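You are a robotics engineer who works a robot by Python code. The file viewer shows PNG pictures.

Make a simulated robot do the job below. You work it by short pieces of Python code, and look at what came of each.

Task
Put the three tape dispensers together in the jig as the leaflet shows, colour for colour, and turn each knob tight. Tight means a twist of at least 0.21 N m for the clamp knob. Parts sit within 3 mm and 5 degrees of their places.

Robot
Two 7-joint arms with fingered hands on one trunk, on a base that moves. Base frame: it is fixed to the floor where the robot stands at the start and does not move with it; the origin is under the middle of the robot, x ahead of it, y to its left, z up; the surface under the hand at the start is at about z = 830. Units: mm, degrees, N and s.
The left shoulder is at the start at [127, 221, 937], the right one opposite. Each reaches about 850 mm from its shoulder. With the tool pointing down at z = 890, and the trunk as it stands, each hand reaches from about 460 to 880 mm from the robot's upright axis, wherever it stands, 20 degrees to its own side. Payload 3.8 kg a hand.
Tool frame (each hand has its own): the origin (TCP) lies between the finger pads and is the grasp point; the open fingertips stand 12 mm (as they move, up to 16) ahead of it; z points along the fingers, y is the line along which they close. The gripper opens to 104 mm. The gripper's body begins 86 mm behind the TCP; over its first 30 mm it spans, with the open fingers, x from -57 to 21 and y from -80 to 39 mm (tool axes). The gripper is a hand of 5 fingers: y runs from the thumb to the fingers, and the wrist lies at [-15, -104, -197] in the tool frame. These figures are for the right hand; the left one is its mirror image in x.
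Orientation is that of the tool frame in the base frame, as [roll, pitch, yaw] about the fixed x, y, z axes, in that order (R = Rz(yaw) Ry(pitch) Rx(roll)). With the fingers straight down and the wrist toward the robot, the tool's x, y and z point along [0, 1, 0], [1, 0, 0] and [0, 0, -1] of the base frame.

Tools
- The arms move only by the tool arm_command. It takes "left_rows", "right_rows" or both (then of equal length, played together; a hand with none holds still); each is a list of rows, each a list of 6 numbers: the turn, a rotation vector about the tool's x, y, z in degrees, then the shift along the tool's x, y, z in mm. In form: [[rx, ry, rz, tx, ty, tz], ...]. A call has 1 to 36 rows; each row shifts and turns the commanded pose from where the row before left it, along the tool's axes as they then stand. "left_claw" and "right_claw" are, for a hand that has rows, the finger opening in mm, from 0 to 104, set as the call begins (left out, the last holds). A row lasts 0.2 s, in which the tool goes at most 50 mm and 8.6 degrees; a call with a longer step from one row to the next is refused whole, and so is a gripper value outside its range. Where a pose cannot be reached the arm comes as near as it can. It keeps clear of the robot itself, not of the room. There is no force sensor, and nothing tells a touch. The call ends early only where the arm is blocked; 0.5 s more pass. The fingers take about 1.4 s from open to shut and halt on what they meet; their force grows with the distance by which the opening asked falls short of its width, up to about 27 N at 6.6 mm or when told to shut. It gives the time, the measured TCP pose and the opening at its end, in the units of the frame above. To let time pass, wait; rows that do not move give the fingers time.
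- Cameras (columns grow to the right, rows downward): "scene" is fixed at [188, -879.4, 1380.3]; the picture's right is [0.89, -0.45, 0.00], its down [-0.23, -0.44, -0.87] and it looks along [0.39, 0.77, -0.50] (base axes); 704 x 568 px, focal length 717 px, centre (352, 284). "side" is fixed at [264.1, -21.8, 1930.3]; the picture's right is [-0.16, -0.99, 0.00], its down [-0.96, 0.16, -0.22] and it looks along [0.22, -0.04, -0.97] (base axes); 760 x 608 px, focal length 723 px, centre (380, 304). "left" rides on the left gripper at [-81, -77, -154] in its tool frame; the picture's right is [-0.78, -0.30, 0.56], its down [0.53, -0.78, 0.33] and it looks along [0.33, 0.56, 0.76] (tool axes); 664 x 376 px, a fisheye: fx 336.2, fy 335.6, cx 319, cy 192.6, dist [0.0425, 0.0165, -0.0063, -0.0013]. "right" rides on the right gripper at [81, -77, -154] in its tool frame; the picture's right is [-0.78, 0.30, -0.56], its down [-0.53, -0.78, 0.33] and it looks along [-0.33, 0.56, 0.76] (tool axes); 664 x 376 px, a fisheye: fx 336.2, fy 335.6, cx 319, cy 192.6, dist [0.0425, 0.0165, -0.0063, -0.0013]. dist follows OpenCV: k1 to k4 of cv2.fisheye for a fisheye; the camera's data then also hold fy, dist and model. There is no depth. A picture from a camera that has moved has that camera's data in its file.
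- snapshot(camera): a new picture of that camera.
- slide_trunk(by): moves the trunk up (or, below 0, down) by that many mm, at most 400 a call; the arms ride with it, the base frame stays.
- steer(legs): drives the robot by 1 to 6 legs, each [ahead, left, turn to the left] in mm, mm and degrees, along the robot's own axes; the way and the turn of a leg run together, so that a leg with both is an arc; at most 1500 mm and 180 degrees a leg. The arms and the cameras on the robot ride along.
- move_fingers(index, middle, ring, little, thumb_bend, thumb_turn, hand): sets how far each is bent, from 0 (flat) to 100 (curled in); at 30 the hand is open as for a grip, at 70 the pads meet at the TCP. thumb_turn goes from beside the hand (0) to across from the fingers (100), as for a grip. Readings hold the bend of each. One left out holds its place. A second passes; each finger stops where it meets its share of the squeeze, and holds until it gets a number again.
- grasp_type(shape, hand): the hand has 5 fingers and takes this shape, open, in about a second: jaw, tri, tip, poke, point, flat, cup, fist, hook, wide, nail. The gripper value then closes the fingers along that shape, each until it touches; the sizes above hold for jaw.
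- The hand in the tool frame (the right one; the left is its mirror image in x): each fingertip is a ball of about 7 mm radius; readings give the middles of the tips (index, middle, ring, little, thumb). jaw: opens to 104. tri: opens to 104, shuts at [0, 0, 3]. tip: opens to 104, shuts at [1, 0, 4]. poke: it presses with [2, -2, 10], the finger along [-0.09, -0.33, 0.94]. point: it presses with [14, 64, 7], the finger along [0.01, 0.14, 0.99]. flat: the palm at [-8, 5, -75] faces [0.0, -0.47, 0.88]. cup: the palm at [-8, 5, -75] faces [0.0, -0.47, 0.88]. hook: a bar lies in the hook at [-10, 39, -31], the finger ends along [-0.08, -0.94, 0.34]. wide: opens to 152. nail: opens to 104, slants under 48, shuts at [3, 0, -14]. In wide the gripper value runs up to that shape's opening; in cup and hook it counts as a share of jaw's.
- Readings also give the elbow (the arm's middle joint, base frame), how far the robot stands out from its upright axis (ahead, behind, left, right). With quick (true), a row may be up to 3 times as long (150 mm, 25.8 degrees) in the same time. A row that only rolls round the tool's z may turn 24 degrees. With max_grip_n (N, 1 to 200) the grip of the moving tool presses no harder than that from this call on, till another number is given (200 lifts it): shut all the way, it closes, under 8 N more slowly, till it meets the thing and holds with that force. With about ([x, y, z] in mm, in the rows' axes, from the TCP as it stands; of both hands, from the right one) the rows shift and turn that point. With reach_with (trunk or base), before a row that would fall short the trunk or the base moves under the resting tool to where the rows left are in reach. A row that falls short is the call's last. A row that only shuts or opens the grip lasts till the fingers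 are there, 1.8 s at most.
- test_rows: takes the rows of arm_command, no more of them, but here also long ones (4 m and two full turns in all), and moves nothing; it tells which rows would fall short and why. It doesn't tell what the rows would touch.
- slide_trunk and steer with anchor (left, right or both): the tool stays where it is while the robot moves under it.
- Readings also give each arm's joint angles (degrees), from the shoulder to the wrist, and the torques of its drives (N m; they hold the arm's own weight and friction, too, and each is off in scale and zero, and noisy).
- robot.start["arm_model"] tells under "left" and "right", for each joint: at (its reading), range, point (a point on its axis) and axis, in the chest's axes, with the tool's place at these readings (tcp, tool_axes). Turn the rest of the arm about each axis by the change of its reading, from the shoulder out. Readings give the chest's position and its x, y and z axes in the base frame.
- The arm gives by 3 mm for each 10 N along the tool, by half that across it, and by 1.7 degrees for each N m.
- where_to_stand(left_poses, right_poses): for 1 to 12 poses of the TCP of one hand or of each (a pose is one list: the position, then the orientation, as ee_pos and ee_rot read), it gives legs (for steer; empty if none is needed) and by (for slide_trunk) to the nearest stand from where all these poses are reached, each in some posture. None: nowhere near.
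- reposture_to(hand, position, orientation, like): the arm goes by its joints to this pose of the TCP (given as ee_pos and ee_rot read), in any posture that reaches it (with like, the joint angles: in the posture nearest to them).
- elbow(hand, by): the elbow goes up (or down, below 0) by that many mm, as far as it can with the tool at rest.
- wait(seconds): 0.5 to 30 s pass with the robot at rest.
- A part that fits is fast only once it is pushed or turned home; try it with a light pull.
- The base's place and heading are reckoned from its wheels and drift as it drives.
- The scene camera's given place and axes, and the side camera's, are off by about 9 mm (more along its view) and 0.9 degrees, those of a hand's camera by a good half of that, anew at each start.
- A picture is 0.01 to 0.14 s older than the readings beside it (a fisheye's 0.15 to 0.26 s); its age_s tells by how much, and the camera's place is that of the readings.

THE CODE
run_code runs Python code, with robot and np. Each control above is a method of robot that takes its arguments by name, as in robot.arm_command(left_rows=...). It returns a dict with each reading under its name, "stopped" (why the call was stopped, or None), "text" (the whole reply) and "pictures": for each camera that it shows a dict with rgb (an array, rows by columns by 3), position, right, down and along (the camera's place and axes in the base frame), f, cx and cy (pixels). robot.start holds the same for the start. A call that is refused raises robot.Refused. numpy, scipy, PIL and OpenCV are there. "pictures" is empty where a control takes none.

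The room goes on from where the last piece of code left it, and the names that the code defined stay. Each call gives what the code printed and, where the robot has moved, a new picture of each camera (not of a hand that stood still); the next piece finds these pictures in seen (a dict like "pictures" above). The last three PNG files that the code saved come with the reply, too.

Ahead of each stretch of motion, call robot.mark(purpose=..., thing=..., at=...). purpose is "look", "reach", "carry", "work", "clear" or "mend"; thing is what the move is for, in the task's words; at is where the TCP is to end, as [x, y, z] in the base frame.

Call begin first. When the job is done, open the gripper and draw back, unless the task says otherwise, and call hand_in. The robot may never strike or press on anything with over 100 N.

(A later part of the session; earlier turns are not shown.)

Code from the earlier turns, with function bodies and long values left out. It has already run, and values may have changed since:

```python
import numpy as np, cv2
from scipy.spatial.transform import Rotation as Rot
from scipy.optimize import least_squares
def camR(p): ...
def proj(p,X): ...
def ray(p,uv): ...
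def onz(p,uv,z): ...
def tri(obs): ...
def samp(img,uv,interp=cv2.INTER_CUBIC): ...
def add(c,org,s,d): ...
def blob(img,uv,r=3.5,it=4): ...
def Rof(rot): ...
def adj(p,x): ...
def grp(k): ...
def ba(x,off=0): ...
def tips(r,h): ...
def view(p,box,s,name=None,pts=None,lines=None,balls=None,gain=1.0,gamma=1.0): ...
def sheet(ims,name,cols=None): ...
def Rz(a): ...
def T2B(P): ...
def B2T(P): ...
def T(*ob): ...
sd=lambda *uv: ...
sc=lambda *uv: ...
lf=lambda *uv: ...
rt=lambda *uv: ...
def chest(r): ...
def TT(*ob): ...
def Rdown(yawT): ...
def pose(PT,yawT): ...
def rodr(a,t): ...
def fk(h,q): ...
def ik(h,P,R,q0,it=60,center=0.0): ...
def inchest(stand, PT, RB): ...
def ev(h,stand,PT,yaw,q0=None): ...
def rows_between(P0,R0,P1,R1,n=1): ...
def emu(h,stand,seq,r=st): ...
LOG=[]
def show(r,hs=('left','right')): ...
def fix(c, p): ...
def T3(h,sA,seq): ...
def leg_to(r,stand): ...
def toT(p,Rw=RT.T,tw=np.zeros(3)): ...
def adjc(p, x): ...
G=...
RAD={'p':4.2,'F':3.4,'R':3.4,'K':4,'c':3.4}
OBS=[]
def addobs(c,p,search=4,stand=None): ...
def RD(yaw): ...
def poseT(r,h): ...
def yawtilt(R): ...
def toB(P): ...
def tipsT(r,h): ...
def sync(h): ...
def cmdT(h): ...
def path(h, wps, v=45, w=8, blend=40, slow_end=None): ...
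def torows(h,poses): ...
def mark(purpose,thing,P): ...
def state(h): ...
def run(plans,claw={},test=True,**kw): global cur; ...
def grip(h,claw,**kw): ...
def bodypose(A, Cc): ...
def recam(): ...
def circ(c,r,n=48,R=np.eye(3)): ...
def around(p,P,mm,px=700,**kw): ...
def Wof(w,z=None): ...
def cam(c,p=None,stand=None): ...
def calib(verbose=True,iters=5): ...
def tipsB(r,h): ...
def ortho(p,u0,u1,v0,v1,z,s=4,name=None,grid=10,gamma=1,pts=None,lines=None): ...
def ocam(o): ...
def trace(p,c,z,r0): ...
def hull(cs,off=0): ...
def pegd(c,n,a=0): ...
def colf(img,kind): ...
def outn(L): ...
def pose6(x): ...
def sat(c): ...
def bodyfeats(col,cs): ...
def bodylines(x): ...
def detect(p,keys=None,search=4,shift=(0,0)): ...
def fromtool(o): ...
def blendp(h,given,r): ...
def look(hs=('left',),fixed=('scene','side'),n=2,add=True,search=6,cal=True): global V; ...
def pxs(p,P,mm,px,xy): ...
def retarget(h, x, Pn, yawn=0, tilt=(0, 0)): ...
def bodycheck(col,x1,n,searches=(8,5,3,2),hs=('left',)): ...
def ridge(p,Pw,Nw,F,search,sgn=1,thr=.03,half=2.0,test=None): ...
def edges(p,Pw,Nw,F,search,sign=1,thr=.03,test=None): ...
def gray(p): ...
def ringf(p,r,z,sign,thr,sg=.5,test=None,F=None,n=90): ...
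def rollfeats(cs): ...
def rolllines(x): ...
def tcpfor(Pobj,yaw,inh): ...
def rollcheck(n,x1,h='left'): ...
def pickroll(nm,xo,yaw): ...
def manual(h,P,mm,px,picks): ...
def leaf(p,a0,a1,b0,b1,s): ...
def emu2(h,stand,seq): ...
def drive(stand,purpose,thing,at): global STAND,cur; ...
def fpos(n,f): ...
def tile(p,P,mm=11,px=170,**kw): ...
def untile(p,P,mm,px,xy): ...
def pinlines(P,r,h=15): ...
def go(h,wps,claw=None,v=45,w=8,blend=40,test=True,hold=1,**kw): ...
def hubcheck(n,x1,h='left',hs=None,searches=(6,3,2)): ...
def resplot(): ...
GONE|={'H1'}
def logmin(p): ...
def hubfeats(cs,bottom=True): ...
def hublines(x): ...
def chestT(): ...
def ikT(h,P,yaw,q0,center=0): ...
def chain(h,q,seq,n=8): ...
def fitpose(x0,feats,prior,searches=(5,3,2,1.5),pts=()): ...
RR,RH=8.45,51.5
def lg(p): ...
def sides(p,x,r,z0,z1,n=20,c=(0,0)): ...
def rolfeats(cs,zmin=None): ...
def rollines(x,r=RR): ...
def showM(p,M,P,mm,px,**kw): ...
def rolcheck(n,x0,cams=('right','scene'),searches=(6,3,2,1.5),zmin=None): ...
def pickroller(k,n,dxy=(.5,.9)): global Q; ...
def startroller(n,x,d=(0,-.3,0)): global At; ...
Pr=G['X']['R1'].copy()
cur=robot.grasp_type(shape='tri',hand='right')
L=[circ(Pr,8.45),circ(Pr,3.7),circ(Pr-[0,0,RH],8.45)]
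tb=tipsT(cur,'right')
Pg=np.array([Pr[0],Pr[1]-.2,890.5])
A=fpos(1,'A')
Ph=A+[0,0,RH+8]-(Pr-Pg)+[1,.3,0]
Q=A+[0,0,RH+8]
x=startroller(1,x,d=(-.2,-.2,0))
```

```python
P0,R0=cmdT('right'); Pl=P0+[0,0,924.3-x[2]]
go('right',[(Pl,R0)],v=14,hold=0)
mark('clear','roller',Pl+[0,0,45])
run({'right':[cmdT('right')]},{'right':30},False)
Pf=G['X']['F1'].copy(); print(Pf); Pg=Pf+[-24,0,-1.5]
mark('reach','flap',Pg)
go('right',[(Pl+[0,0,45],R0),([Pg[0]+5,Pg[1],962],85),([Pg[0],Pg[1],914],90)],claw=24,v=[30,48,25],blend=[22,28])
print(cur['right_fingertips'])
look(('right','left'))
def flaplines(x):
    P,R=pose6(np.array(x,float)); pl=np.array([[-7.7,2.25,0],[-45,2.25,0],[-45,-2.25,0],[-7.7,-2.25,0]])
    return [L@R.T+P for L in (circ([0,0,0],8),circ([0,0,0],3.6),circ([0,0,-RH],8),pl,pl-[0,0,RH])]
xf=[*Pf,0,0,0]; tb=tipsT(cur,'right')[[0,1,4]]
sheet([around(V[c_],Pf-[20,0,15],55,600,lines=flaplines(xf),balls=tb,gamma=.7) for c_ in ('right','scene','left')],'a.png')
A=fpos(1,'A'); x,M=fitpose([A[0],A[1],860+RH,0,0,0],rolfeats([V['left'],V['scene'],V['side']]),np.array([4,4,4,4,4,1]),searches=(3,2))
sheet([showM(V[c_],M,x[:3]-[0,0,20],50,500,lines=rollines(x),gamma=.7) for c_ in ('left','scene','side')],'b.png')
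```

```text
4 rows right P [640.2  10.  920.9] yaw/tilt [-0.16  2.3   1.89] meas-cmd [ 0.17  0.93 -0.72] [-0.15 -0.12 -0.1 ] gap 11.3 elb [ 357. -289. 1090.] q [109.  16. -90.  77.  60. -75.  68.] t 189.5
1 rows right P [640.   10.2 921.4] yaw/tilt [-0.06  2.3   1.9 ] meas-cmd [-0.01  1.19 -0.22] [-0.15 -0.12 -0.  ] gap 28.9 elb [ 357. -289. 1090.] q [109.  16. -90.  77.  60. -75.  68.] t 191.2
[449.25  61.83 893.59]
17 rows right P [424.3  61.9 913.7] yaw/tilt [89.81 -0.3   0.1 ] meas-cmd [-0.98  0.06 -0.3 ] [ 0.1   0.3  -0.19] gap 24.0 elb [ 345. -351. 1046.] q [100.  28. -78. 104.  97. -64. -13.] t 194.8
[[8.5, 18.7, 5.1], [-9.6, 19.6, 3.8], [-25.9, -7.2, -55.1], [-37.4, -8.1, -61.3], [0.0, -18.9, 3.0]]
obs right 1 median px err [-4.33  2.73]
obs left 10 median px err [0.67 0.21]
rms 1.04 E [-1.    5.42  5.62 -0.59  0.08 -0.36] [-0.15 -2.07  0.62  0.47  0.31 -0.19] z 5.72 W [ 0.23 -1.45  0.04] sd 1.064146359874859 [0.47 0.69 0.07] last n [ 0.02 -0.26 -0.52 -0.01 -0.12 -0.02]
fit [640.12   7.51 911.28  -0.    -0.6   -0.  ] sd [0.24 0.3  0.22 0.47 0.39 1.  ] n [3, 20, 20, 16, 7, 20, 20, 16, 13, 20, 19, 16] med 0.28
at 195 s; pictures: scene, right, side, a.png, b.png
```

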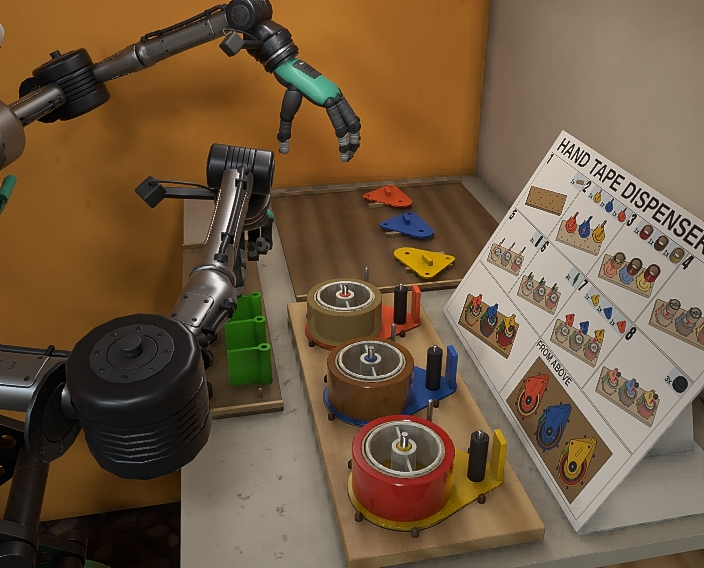

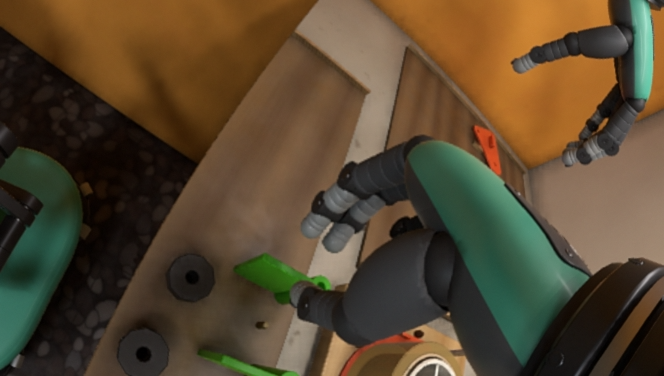

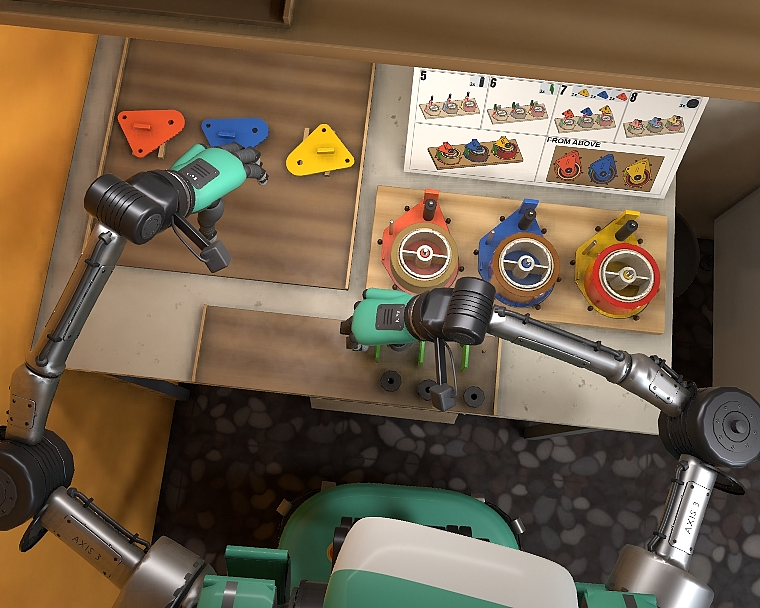

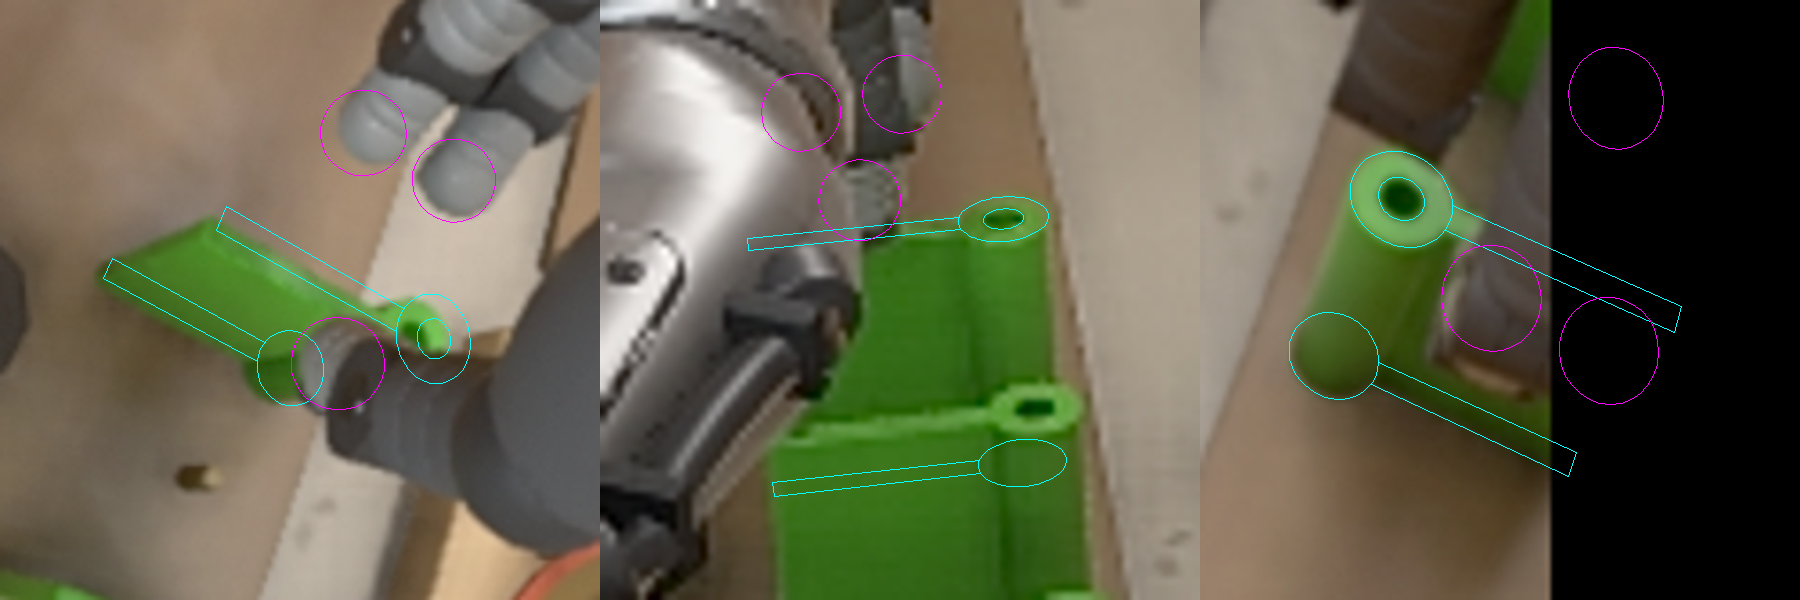

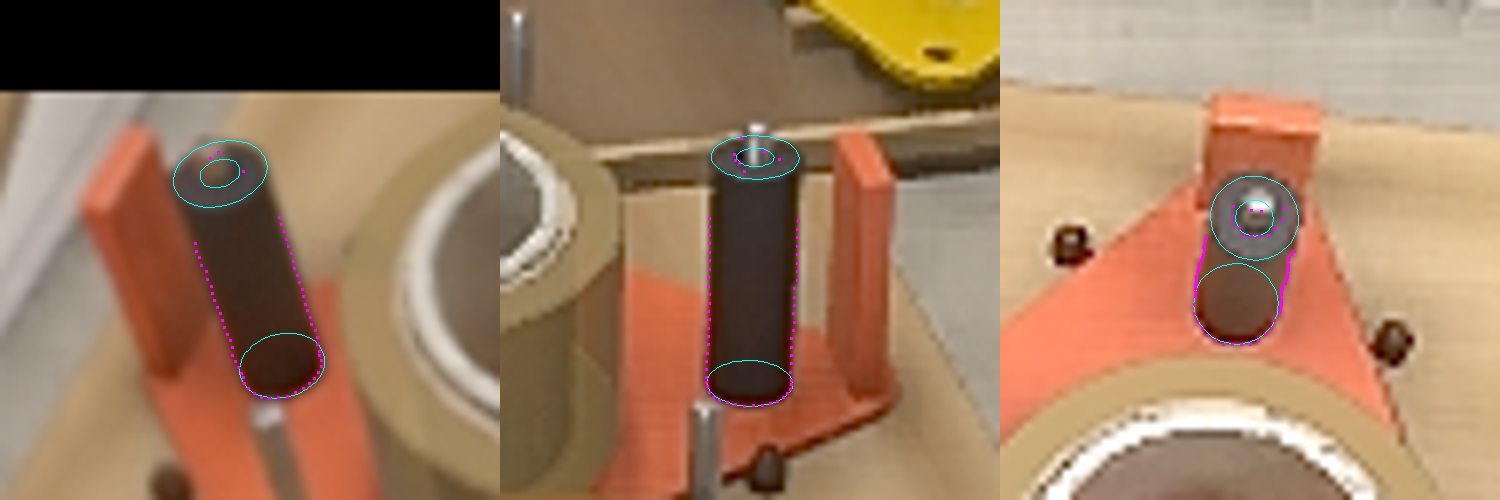

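```python
if len(V['oright']['ob'])<3: OBS[:]=[o for o in OBS if o is not V['oright']]; V['oright']=None; calib(iters=3); recam()
FT,FL,FR=2.25,45,8
def flapmask(p,x,S=4):
    P,R=pose6(x); tube=np.vstack([circ([0,0,0],FR),circ([0,0,-RH],FR)]); box=np.array([[a,b,c] for a in(0,-FL) for b in(-FT,FT) for c in(0,-RH)],float)
    return [cv2.convexHull(proj(p,L@R.T+P).astype(np.float32)) for L in (tube,box)]
def greenf(p):
    f=p['rgb'].astype(np.float32)+10; return np.clip((f[...,1]-np.maximum(f[...,0],f[...,2]))/f.max(2),-.05,.35)
def flapfeats(cs,occ=None,hole=True):
    Fs=[greenf(p) for p in cs]; Ls=[lg(p) for p in cs]
    def feats(x):
        out=[]; P,R=pose6(x)
        for p,F,Lg in zip(cs,Fs,Ls):
            Pm=[];Nm=[];Tm=[]
            def seg(a,b,n,k=14):
                a,b=np.array(a,float),np.array(b,float)
                for s in np.linspace(.06,.94,k): Pm.append(a+(b-a)*s); Nm.append(np.array(n,float)/np.linalg.norm(n)); Tm.append((b-a)/np.linalg.norm(b-a))
            for z,zs in ((0,1),(-RH,-1)):
                for s in (1,-1): seg([-8,s*FT,z],[-FL,s*FT,z],[0,s,zs])
                seg([-FL,-FT,z],[-FL,FT,z],[-1,0,zs],2)
                for a in np.linspace(0,2*np.pi,32,endpoint=False):
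                    Pm.append(np.array([FR*np.cos(a),FR*np.sin(a),z])); Nm.append(np.array([np.cos(a),np.sin(a),zs*.7])/1.22); Tm.append(np.array([-np.sin(a),np.cos(a),0]))
            for s in (1,-1): seg([-FL,s*FT,0],[-FL,s*FT,-RH],[-1,s,0],18)
            for L,(N,T_) in sides(p,x,FR,-1,-RH+1,18)[0]: Pm+=list(L); Nm+=list(N); Tm+=list(T_)
            Pm,Nm,Tm=map(np.array,(Pm,Nm,Tm)); Hs=flapmask(p,x); uv=proj(p,Pm@R.T+P)
            keep=np.array([max(cv2.pointPolygonTest(h,(float(a),float(b)),True) for h in Hs)<.12 for a,b in uv])
            if occ is not None and p.get('model')=='fisheye' and p is V.get(occ): 
                m=HANDMASK; ui=np.clip(uv.astype(int),0,[663,375]); keep&=m[ui[:,1],ui[:,0]]==0
            gr=lambda i,o:(i[:,1]>1.2*np.maximum(i[:,0],i[:,2]))&(o[:,1]<1.15*np.maximum(o[:,0],o[:,2]))&(o.max(1)>45)
            out.append((p,Pm[keep],(Nm[keep],Tm[keep]),F,1,.08,gr,.6))
            if hole: out.append(ringf(p,3.5,0,-1,.12,F=Lg,n=16,sg=.4,test=lambda i,o:(o[:,1]>1.15*np.maximum(o[:,0],o[:,2]))&(i[:,1]<.7*o[:,1])))
        return out
    return feats
xf,M=fitpose([*(Pf+[-2,-2,0]),0,0,0],flapfeats([V['right']]),np.array([5,5,1.5,1,1,2]),searches=(4,2,1.5))
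print(xf[:3]-Pf)
ims=[showM(V['right'],M,Pf-[20,0,15],45,800,lines=flaplines(xf),gamma=.7)]
xg,M=fitpose([*Pf,0,0,0],flapfeats([V['left']]),np.array([5,5,1.5,1,1,2]),searches=(3,2,1.5))
ims+=[showM(V['left'],M,Pf-[20,0,15],45,800,lines=flaplines(xg),balls=tb,gamma=.7)]
sheet(ims,'a.png')
```

```text
rms 1.04 E [-1.06  5.64  5.6  -0.59  0.07 -0.36] [-0.48 -2.12  0.44  0.46  0.31 -0.18] z 5.71 W [ 0.29 -1.87  0.05] sd 1.0669458775965248 [0.5  0.72 0.07] last n [-0.   -0.24 -0.52 -0.02 -0.12 -0.01]
fit [449.66  61.06 882.94  -0.13   0.92   0.96] sd [0.55 0.47 1.06 0.29 0.49 0.38] n [65, 7] med 0.33
[  0.42  -0.77 -10.65]
fit [449.21  60.75 892.81  -0.6    1.21  -0.05] sd [0.19 1.31 1.96 0.54 0.35 1.51] n [36, 16] med 0.33
at 195 s; pictures: a.png
```

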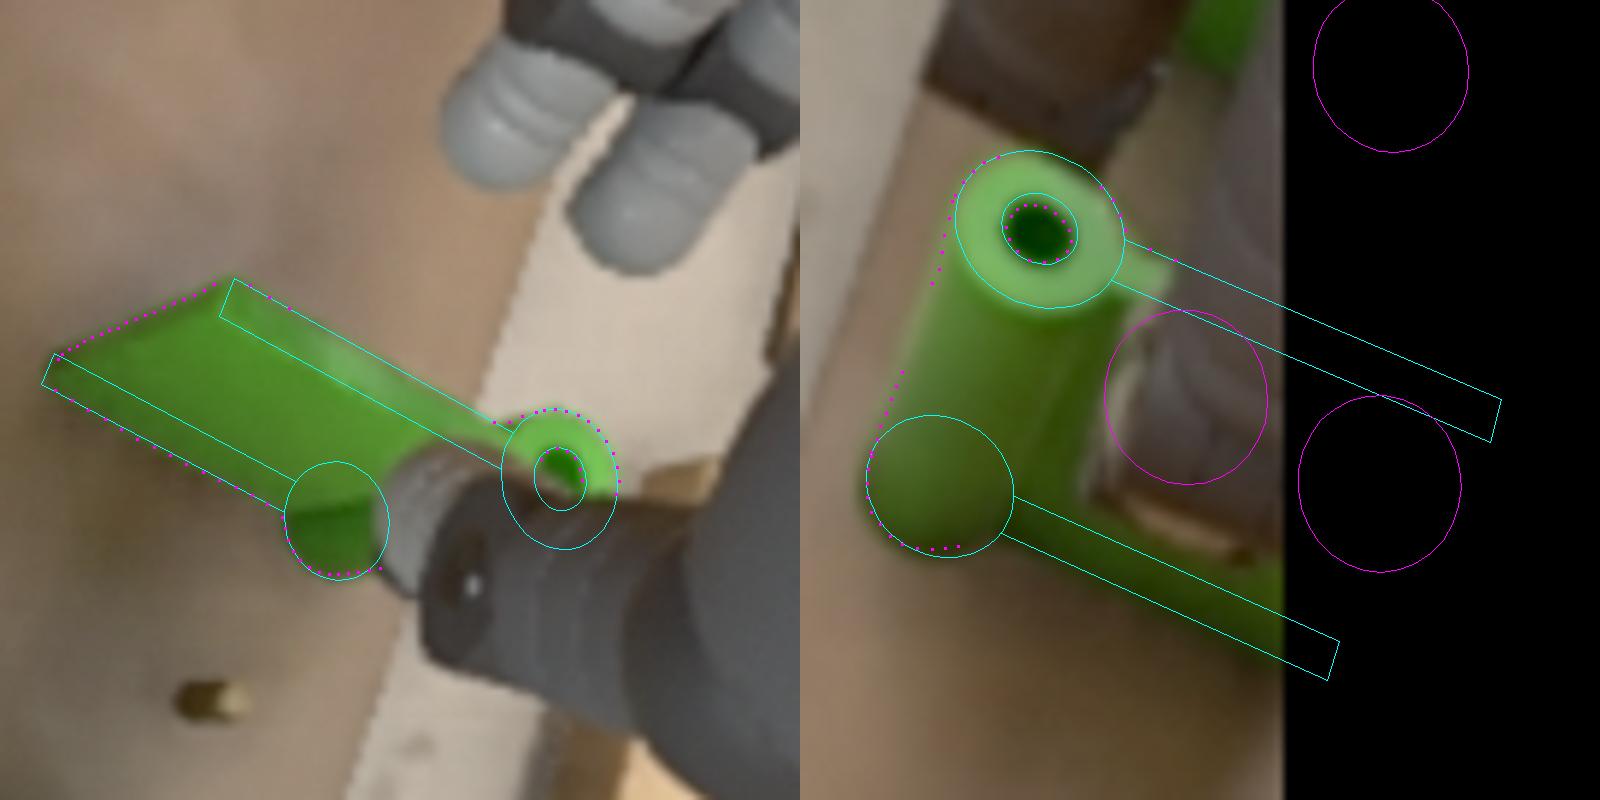

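```python
p=V['right']; d=detect(p,search=9,shift=(-4,2)); print({k:(d[k]-proj(p,G['X'][k])).round(1) for k in d})
ks=[k for k in G['X'] if k not in GONE and k[0] in 'pKFc']
view(p,(100,200,480,376),4.5,'a.png',pts=[G['X'][k] for k in ks],gamma=.7)
print({k:proj(p,G['X'][k]).round() for k in ks if 0<proj(p,G['X'][k])[0]<664 and 0<proj(p,G['X'][k])[1]<376}, RAD)
print([(o['c'],o['n'].round(1)) for o in OBS if o['c']=='right' and 'n' in o])
```

```text
{'K1': array([-6.2,  4.4]), 'K2': array([-4.4,  2.7]), 'cbA': array([ 3.4, -2.3])}
{'F1': array([331., 284.]), 'K1': array([198., 273.]), 'K2': array([148., 352.]), 'cbA': array([504., 190.]), 'cbB': array([506., 227.]), 'cbC': array([488., 188.]), 'crA': array([500., 136.]), 'crB': array([502., 163.]), 'crC': array([485., 130.]), 'cyA': array([492., 314.]), 'cyB': array([491., 258.]), 'cyC': array([510., 296.]), 'p1e': array([368., 343.]), 'p1f': array([427., 334.])} {'p': 4.2, 'F': 3.4, 'R': 3.4, 'K': 4, 'c': 3.4}
[('right', array([-0.4, -0.1,  0.5,  0.1,  0. ,  0. ])), ('right', array([ 0.5, -0.3, -0.3,  0.1,  0.1,  0.1])), ('right', array([ 0.4,  0.1, -0.6, -0. ,  0.1, -0.1])), ('right', array([ 0.7,  0.6, -0.6, -0.1,  0. , -0.1])), ('right', array([ 0.2,  0.1, -0. ,  0.1, -0. ,  0.2])), ('right', array([-0.3, -1. ,  0.3,  0.1, -0.1,  0. ])), ('right', array([ 0.3, -0.2,  0. ,  0.1, -0.1,  0.1])), ('right', array([-0.1, -0.5, -0.5,  0.1, -0.1,  0. ])), ('right', array([0.6, 0.2, 1. , 0.2, 0. , 0.1])), ('right', array([-0.2,  0.8,  0. , -0.2, -0. , -0.2])), ('right', array([ 0.1, -0.1,  0. ,  0. ,  0. , -0.1])), ('right', array([ 0.2,  0.4,  0.4, -0.2, -0. , -0.2])), ('right', array([-2.3,  1.5,  5.1, -0.3, -0.2, -0.1])), ('right', array([ 2. , -1.3, -3.8,  0. ,  0.1, -0.1])), ('right', array([-1.1,  0.2, -0.3, -0. ,  0.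 ,  0. ])), ('right', array([-0.8,  0.2,  0.9,  0.1, -0.2, -0.2])), ('right', array([-0.5, -0.3,  0.4,  0.1,  0.1, -0.2])), ('right', array([ 1. , -1. , -2.5,  0. ,  0.1,  0. ])), ('right', array([ 0.2, -0.6, -0.2, -0.1, -0.1,  0.1])), ('right', array([ 0.2,  0. , -0.1, -0.1, -0.1, -0. ])), ('right', array([-0.3,  0.3,  0.6,  0.2,  0. ,  0.1])), ('right', array([-0.8,  1. , -0.9, -0. ,  0. ,  0.1])), ('right', array([-0.3, -0.2,  1.3, -0. ,  0. ,  0. ])), ('right', array([ 0.3, -0.1, -0.2, -0. ,  0.1,  0.2]))]
at 195 s; pictures: a.png
```

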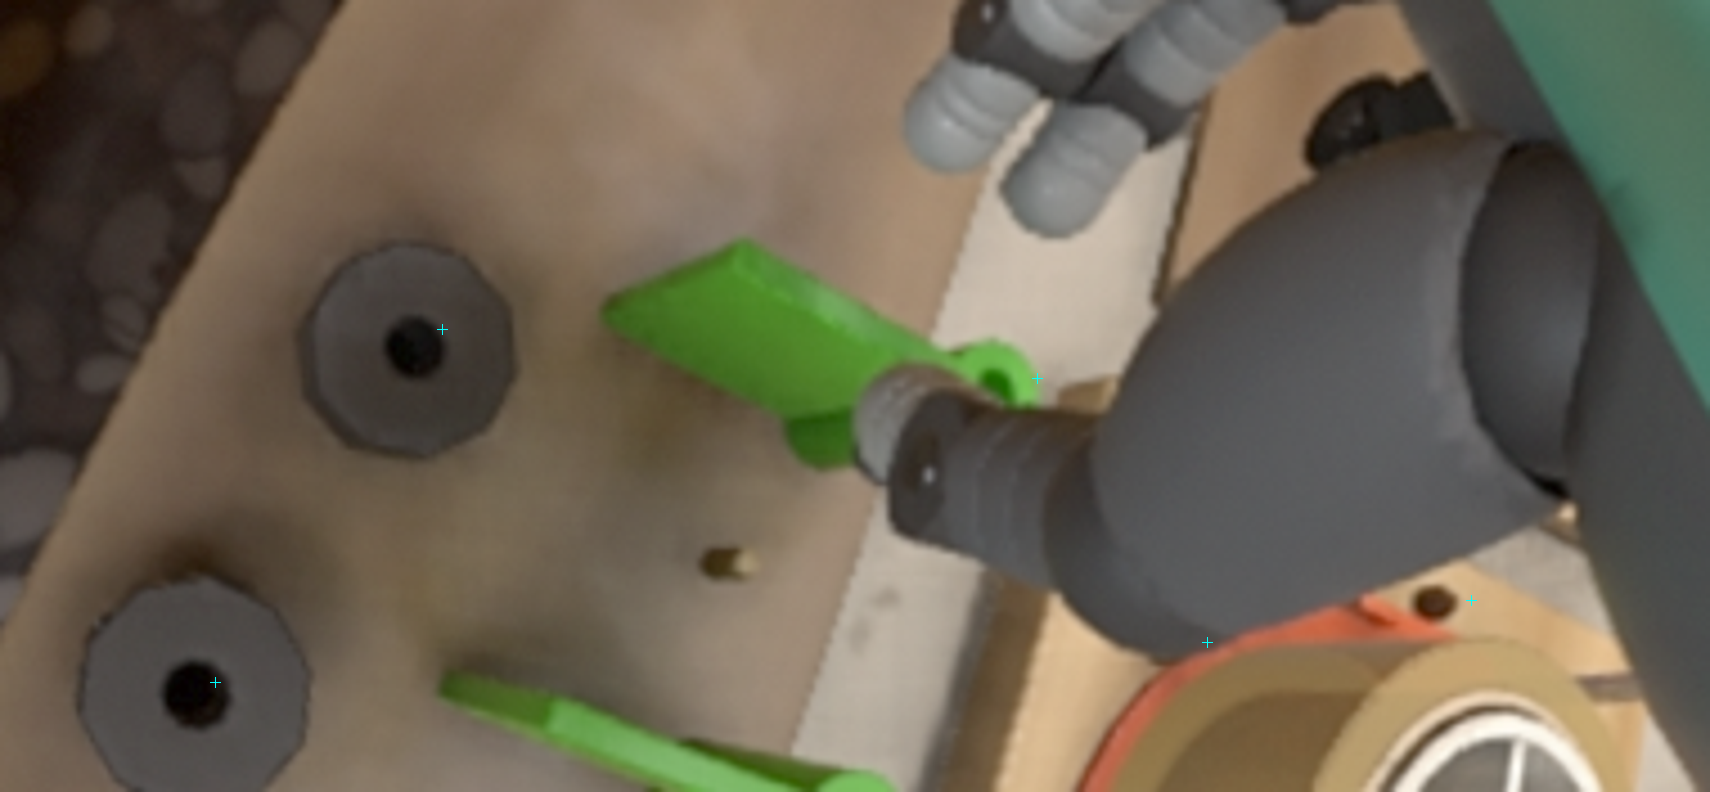

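```python
ob={'K1':d['K1'],'K2':d['K2'],'p1f':np.array([100+1435/4.5,200+602/4.5]),'F1':np.array([100+992/4.5,200+387/4.5])}
ob['p1f']=blob(p['rgb'].astype(np.float32).max(2),ob['p1f'],7); print(ob)
def shiftcam(p,x):
    q=dict(p); Rr=Rot.from_rotvec(np.radians(x[3:])).as_matrix(); c0=poseT(cur,'right')[0]
    q['position']=c0+Rr@(p['position']-c0)+x[:3]
    for k in('right','down','along'): q[k]=Rr@p[k]
    return q
so=least_squares(lambda x:np.concatenate([(proj(shiftcam(p,x),G['X'][k])-ob[k])/(.5 if k!='F1' else 1.) for k in ob]+[x/[5,5,5,.3,.3,.3]]),np.zeros(6)); print(so.x.round(2),so.fun.round(1),np.sqrt(np.diag(np.linalg.inv(so.jac.T@so.jac))).round(2))
q=shiftcam(p,so.x); tb2=tb+so.x[:3]
sheet([around(c_,tb.mean(0),45,600,lines=flaplines([*Pf,0,0,0]),balls=tb2,gamma=.7) for c_ in (q,V['scene'],V['left'],V['side'])],'a.png',2)
print(cur['text'][-1500:])
```

```text
{'K1': array([192.18, 277.6 ]), 'K2': array([143.5 , 354.42]), 'p1f': array([418.62, 334.1 ]), 'F1': array([320.44, 286.  ])}
[ 1.28  2.02  8.25  0.15 -0.11 -0.51] [-0.4 -0.3  0.1 -0.6  0.4  0.3  0.3  1.4  0.3  0.4  1.7  0.5 -0.4 -1.7] [0.31 0.37 0.81 0.29 0.22 0.12]
time_s: 194.8
left_ee_pos: [620.3, 106.6, 1014.0]
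left_ee_rot: [179.8, 0.0, 44.4]
left_finger_gap: 87.3
left_shape: wide
left_bend: [37.0, 36.0, 36.0, 38.0, 37.0, 98.0]
left_fingertips: [[-6.0, 50.7, 3.6], [11.4, 50.9, 4.4], [27.7, 51.3, 0.9], [42.3, 48.5, -15.1], [0.0, -52.5, 4.1]]
left_joint angles: [114.5, 63.6, -78.5, 90.5, 97.3, -73.5, -3.5]
left_joint torques: [14.54, -0.77, 6.76, 0.1, -0.02, 0.84, -0.06]
left_elbow: [309.6, 376.8, 1093.3]
right_ee_pos: [425.3, -54.2, 908.0]
right_ee_rot: [179.9, -0.3, 164.0]
right_finger_gap: 24.0
right_shape: tri
right_bend: [60.0, 61.0, 95.0, 96.0, 60.0, 100.0]
right_fingertips: [[8.5, 18.7, 5.1], [-9.6, 19.6, 3.8], [-25.9, -7.2, -55.1], [-37.4, -8.1, -61.3], [0.0, -18.9, 3.0]]
right_joint angles: [100.0, 27.8, -78.1, 104.2, 96.9, -64.2, -13.0]
right_joint torques: [13.74, 0.33, 8.12, 0.56, 0.08, 0.72, 0.07]
right_elbow: [237.2, -431.3, 1046.3]
right joints allow a turn about the tool's z of: [200.0, -150.0]
trunk travel left (down, up): [-150.0, 306.0]
robot x, y, heading: [-26.8, -27.2, -13.6]
stands out: [674.0, 336.0, 537.0, 396.0]
chest position: [13.5, -34.7, 1070.7]
chest axes: [[0.9413, -0.2322, -0.245], [0.2395, 0.9709, 0.0], [0.2379, -0.0586, 0.9695]]
at 195 s; pictures: a.png
```

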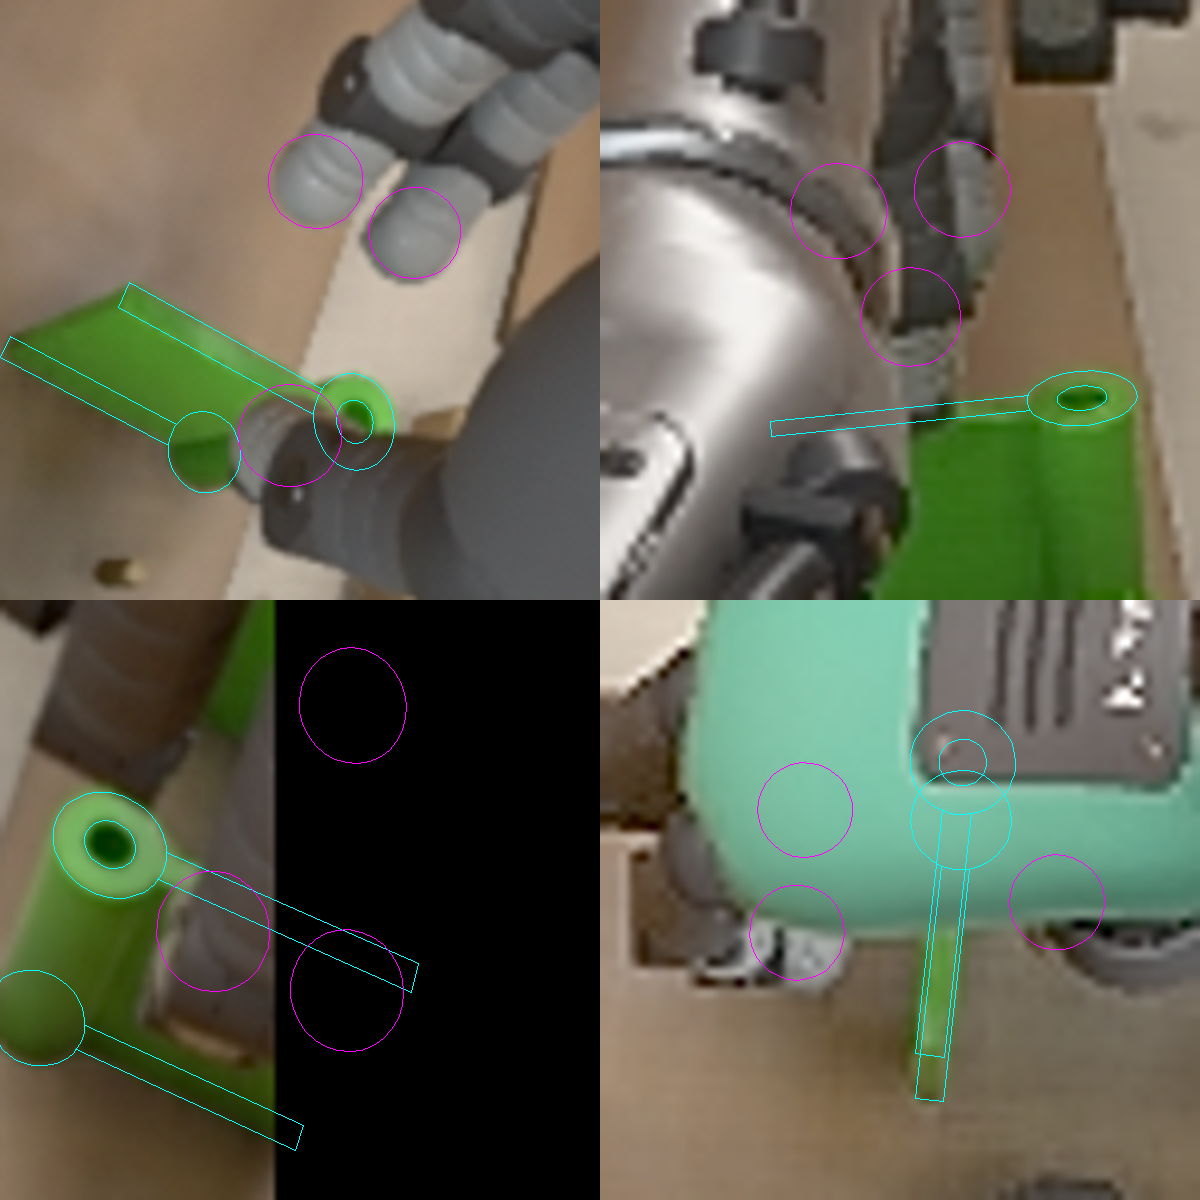

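```python
OBS[:]=[o for o in OBS if not('n' in o and np.linalg.norm(o['n'][:3])>2.9)]; calib(iters=3)
Pg=Pf+[-24-1.5,-1,-1.5]
go('right',[(Pg,90)],v=11,hold=2)
look(('right','left'),add=False)
p=V['right']; d=detect(p,keys=['K1','K2','p1f','p1e','F2'],search=7); print({k:(d[k]-proj(p,G['X'][k])).round(1) for k in d})
so=least_squares(lambda x:np.concatenate([(proj(shiftcam(p,x),G['X'][k])-d[k])/.5 for k in d]+[x/[3,3,2,.3,.3,.3]]),np.zeros(6)); print(so.x.round(2),so.fun.round(1))
q=shiftcam(p,so.x); tb=tipsT(cur,'right')[[0,1,4]]+so.x[:3]; print(tb.round(1))
sheet([around(c_,tb.mean(0),45,600,lines=flaplines([*Pf,0,0,0]),balls=tb,gamma=.7) for c_ in (q,V['scene'],V['left'])],'a.png',3)
```

```text
rms 1.02 E [-1.17  5.64  5.59 -0.6   0.09 -0.35] [-0.65 -2.06  0.53  0.47  0.3  -0.17] z 5.61 W [ 0.4  -2.17  0.07] sd 1.069992481128102 [0.51 0.74 0.07] last n [ 0.01 -0.26 -0.49 -0.01 -0.13 -0.02]
5 rows right P [424.6  61.2 892.5] yaw/tilt [89.83 -0.3   0.1 ] meas-cmd [0.86 0.33 0.42] [ 0.1   0.3  -0.17] gap 24.0 elb [ 344. -350. 1037.] q [ 98.  28. -79. 105.  95. -62. -13.] t 195.8
{'K1': array([-0.9,  4.6]), 'K2': array([-0.6,  4.5]), 'p1f': array([-0.2,  2.3])}
[-0.66  2.29  0.63 -0.02  0.09 -0.08] [ 0.  -0.5  0.1  0.3 -0.1  0.2 -0.2  0.8  0.3 -0.1  0.3 -0.3]
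[[415.5  82.2 888.1]
 [433.6  83.  889.3]
 [423.9  44.6 890.1]]
at 196 s; pictures: scene, right, side, a.png
```

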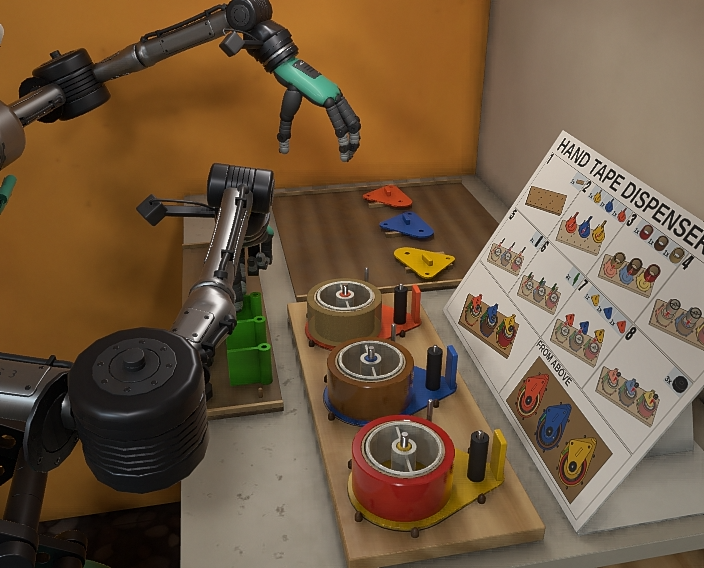

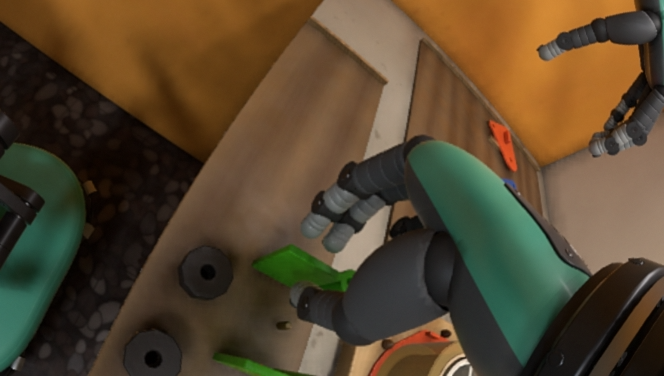

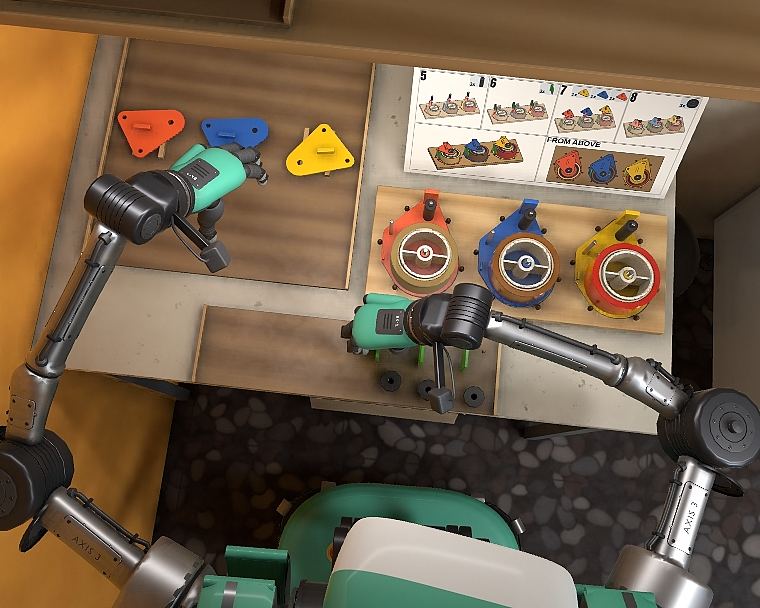

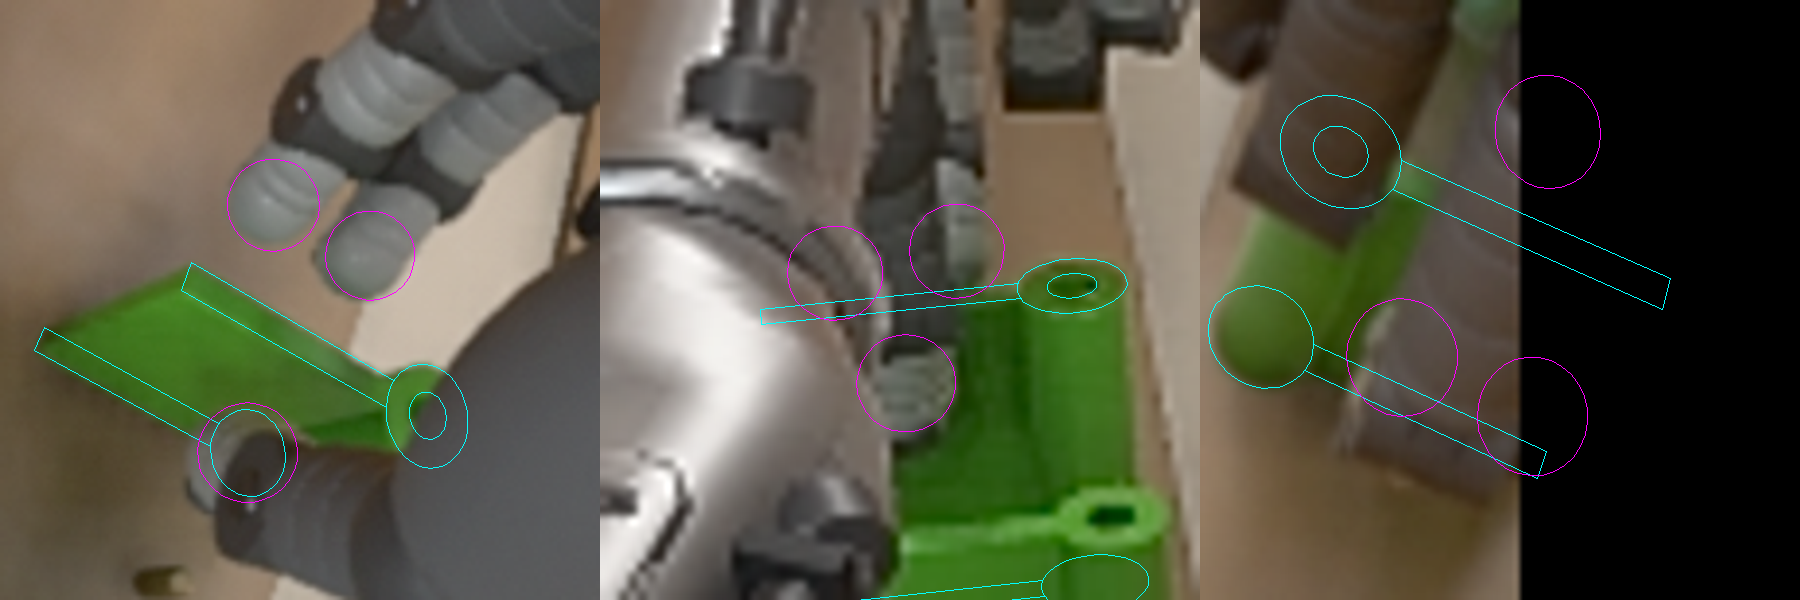

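```python
P0,R0=cmdT('right'); Pg=P0+[0,-1.7,-.7]
run({'right':[(Pg,R0)]},{},False); grip('right',0,max_grip_n=8); GONE.add('F1')
C=fpos(1,'C'); Ph=Pg+(C+[0,0,RH+9]-Pf); print(C,Ph)
mark('carry','flap',Ph-[0,0,57])
go('right',[(Pg+[0,0,100],90),(Ph+[0,0,16],90),(Ph,90)],v=[35,45,14],blend=[30,12],hold=2)
print(cur['right_fingertips'])
look(('right','left')); Q=C+[0,0,RH+9]
sheet([around(V[c_],Q-[15,0,40],60,600,lines=flaplines([*Q,0,0,0])+[circ(C,2.75)],gamma=.7) for c_ in ('right','scene','left')],'a.png',3)
```

```text
1 rows right P [423.2  59.6 891.7] yaw/tilt [89.73 -0.3   0.1 ] meas-cmd [-0.57  0.48  0.32] [ 0.1   0.3  -0.27] gap 24.0 elb [ 342. -356. 1036.] q [ 98.  29. -79. 105.  95. -62. -13.] t 196.3
1 rows right P [423.1  59.9 891.6] yaw/tilt [89.83 -0.3   0.1 ] meas-cmd [-0.65  0.77  0.22] [ 0.1   0.3  -0.17] gap 2.2 elb [ 339. -356. 1037.] q [ 98.  29. -79. 105.  95. -62. -13.] t 198.0
tips [[9.6, 6.1, 4.2], [-8.5, 6.1, 4.7], [-24.2, -7.1, -59.9], [-36.2, -7.2, -66.3], [-0.2, -10.3, 3.0]] bend [70.0, 70.0, 98.0, 99.0, 68.0, 100.0]
[605.02  62.72 917.  ] [579.52  60.02 975.3 ]
11 rows right P [580.1  61.3 975.1] yaw/tilt [89.73  0.2   0.1 ] meas-cmd [ 0.55  1.26 -0.19] [ 0.1  -0.2  -0.27] gap 1.8 elb [ 361. -257. 1080.] q [105.   9. -71.  56. 105. -78. -41.] t 200.4
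[[9.6, 6.1, 4.2], [-8.5, 6.1, 4.7], [-25.5, -5.3, -66.4], [-36.6, -4.5, -70.4], [-0.2, -10.3, 3.0]]
obs right 5 median px err [-0.48  0.52]
obs left 10 median px err [0.64 0.45]
rms 1.01 E [-1.09  5.58  5.5  -0.59  0.09 -0.35] [-0.54 -1.91  0.51  0.48  0.3  -0.15] z 5.57 W [ 0.48 -2.1   0.07] sd 1.0642089107724837 [0.47 0.72 0.07] last n [-0.34 -0.3  -0.5   0.02 -0.07 -0.01]
at 200 s; pictures: scene, right, side, a.png
```

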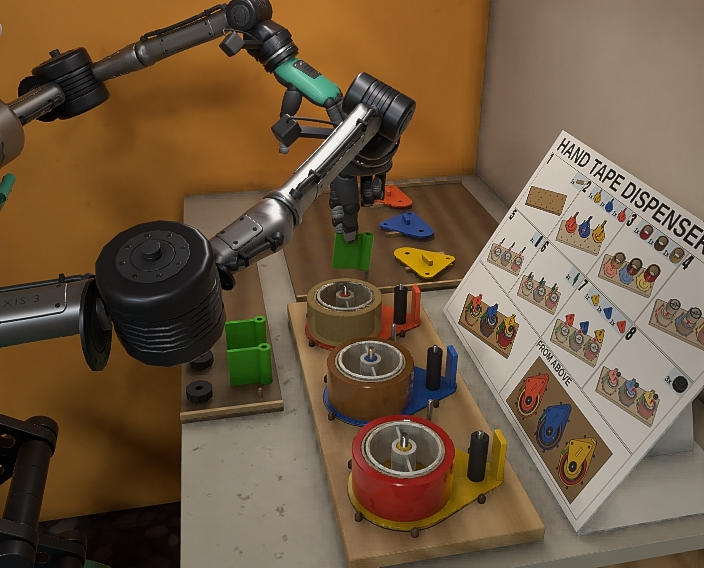

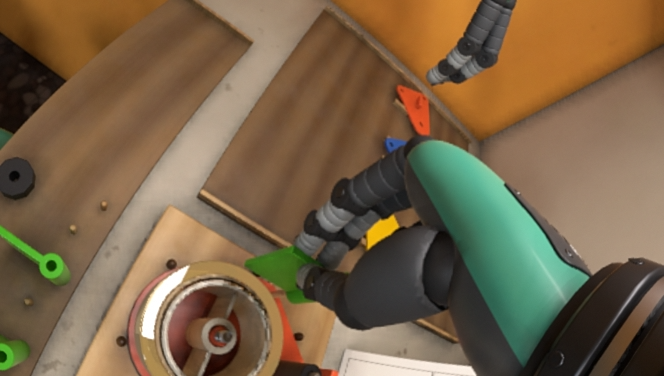

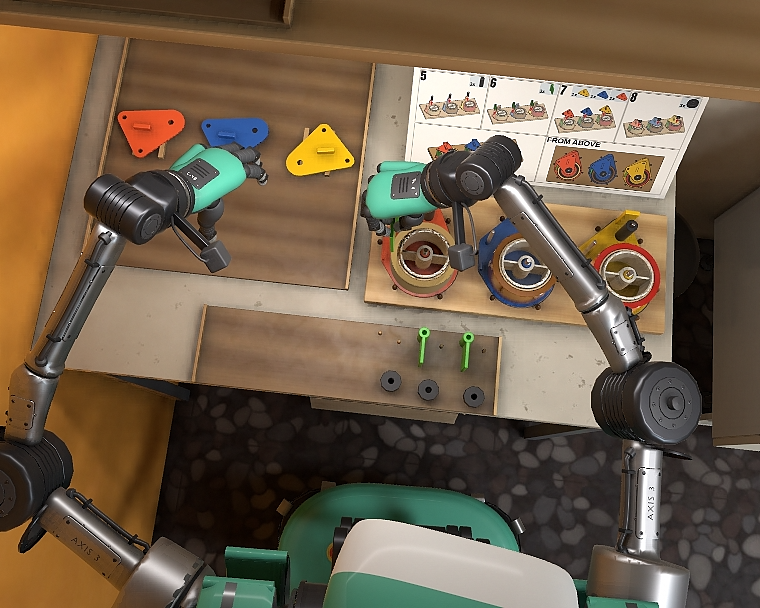

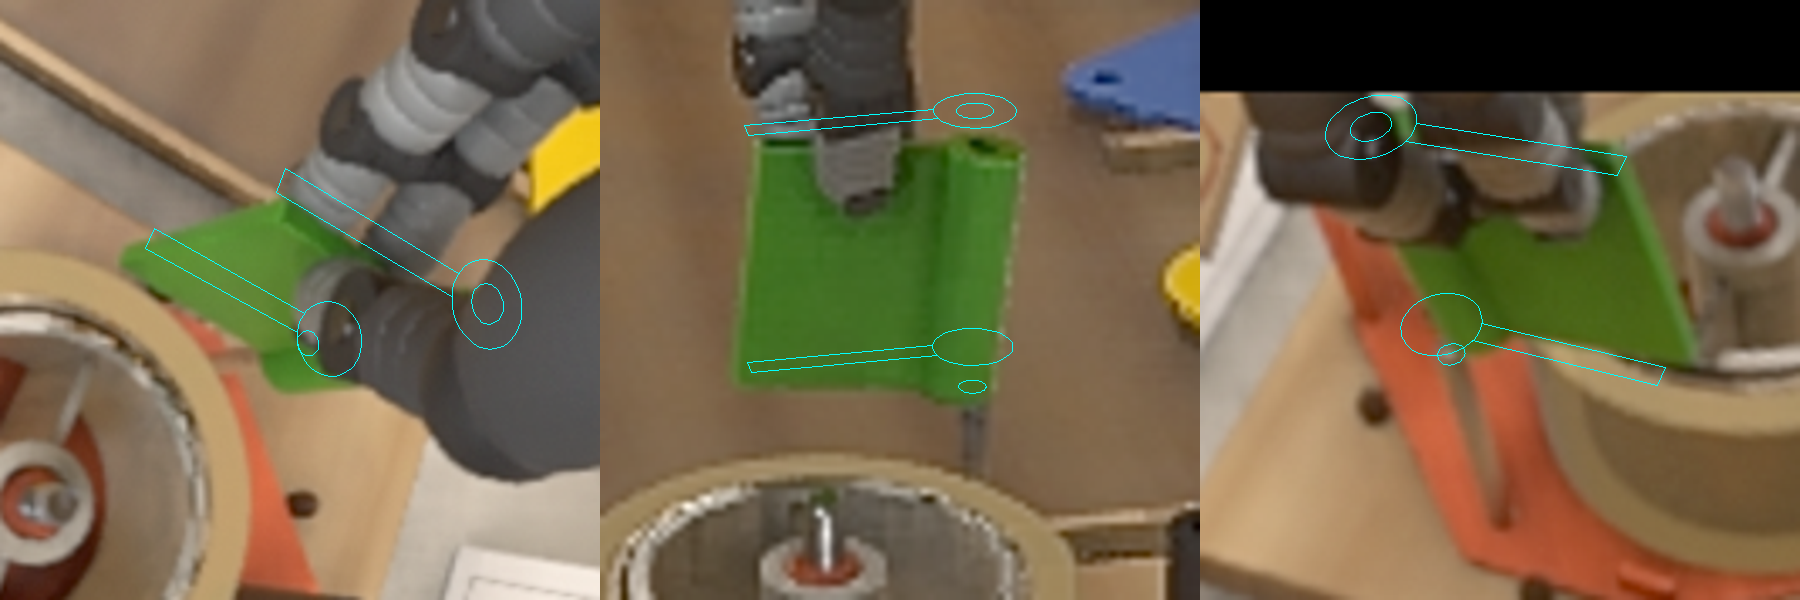

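```python
def flapcheck(n,x0,cams=('right','scene','left','side'),searches=(7,4,2,1.5),prior=(6,6,6,6,6,4),hole=True):
    C=fpos(n,'C'); cams=[c for c in cams if c in V]; cs=[V[c] for c in cams]
    x,M=fitpose(x0,flapfeats(cs,hole=hole),np.array(prior,float),searches=searches)
    b=pose6(x)[0]+pose6(x)[1]@[0,0,-RH]; print('bottom',b.round(2),'off',(b-C).round(2))
    L=flaplines(x)+[circ(C,2.75),circ([C[0],C[1],860],2.75)]
    sheet([showM(p,M,x[:3]-[15,0,40],58,640,lines=L,gamma=.7) for p in cs],'a.png',2); return x
x=flapcheck(1,[Q[0]+1,Q[1]-3,Q[2]-7,0,5,0])
P_,R_=pose6(x); tb=tipsT(cur,'right')[[0,1,4]]; print('tips in flap frame',((tb-P_)@R_).round(1))
```

```text
fit [607.18  59.83 970.88  -2.17   7.65   1.33] sd [0.15 0.27 0.19 0.25 0.28 0.3 ] n [52, 82, 2, 26, 2, 19] med 0.49
bottom [600.37  57.73 919.87] off [-4.66 -4.99  2.87]
tips in flap frame [[-36.1   8.7  -4.6]
 [-18.1   8.1  -2.6]
 [-26.9  -8.1  -2.7]]
at 200 s; pictures: a.png
```

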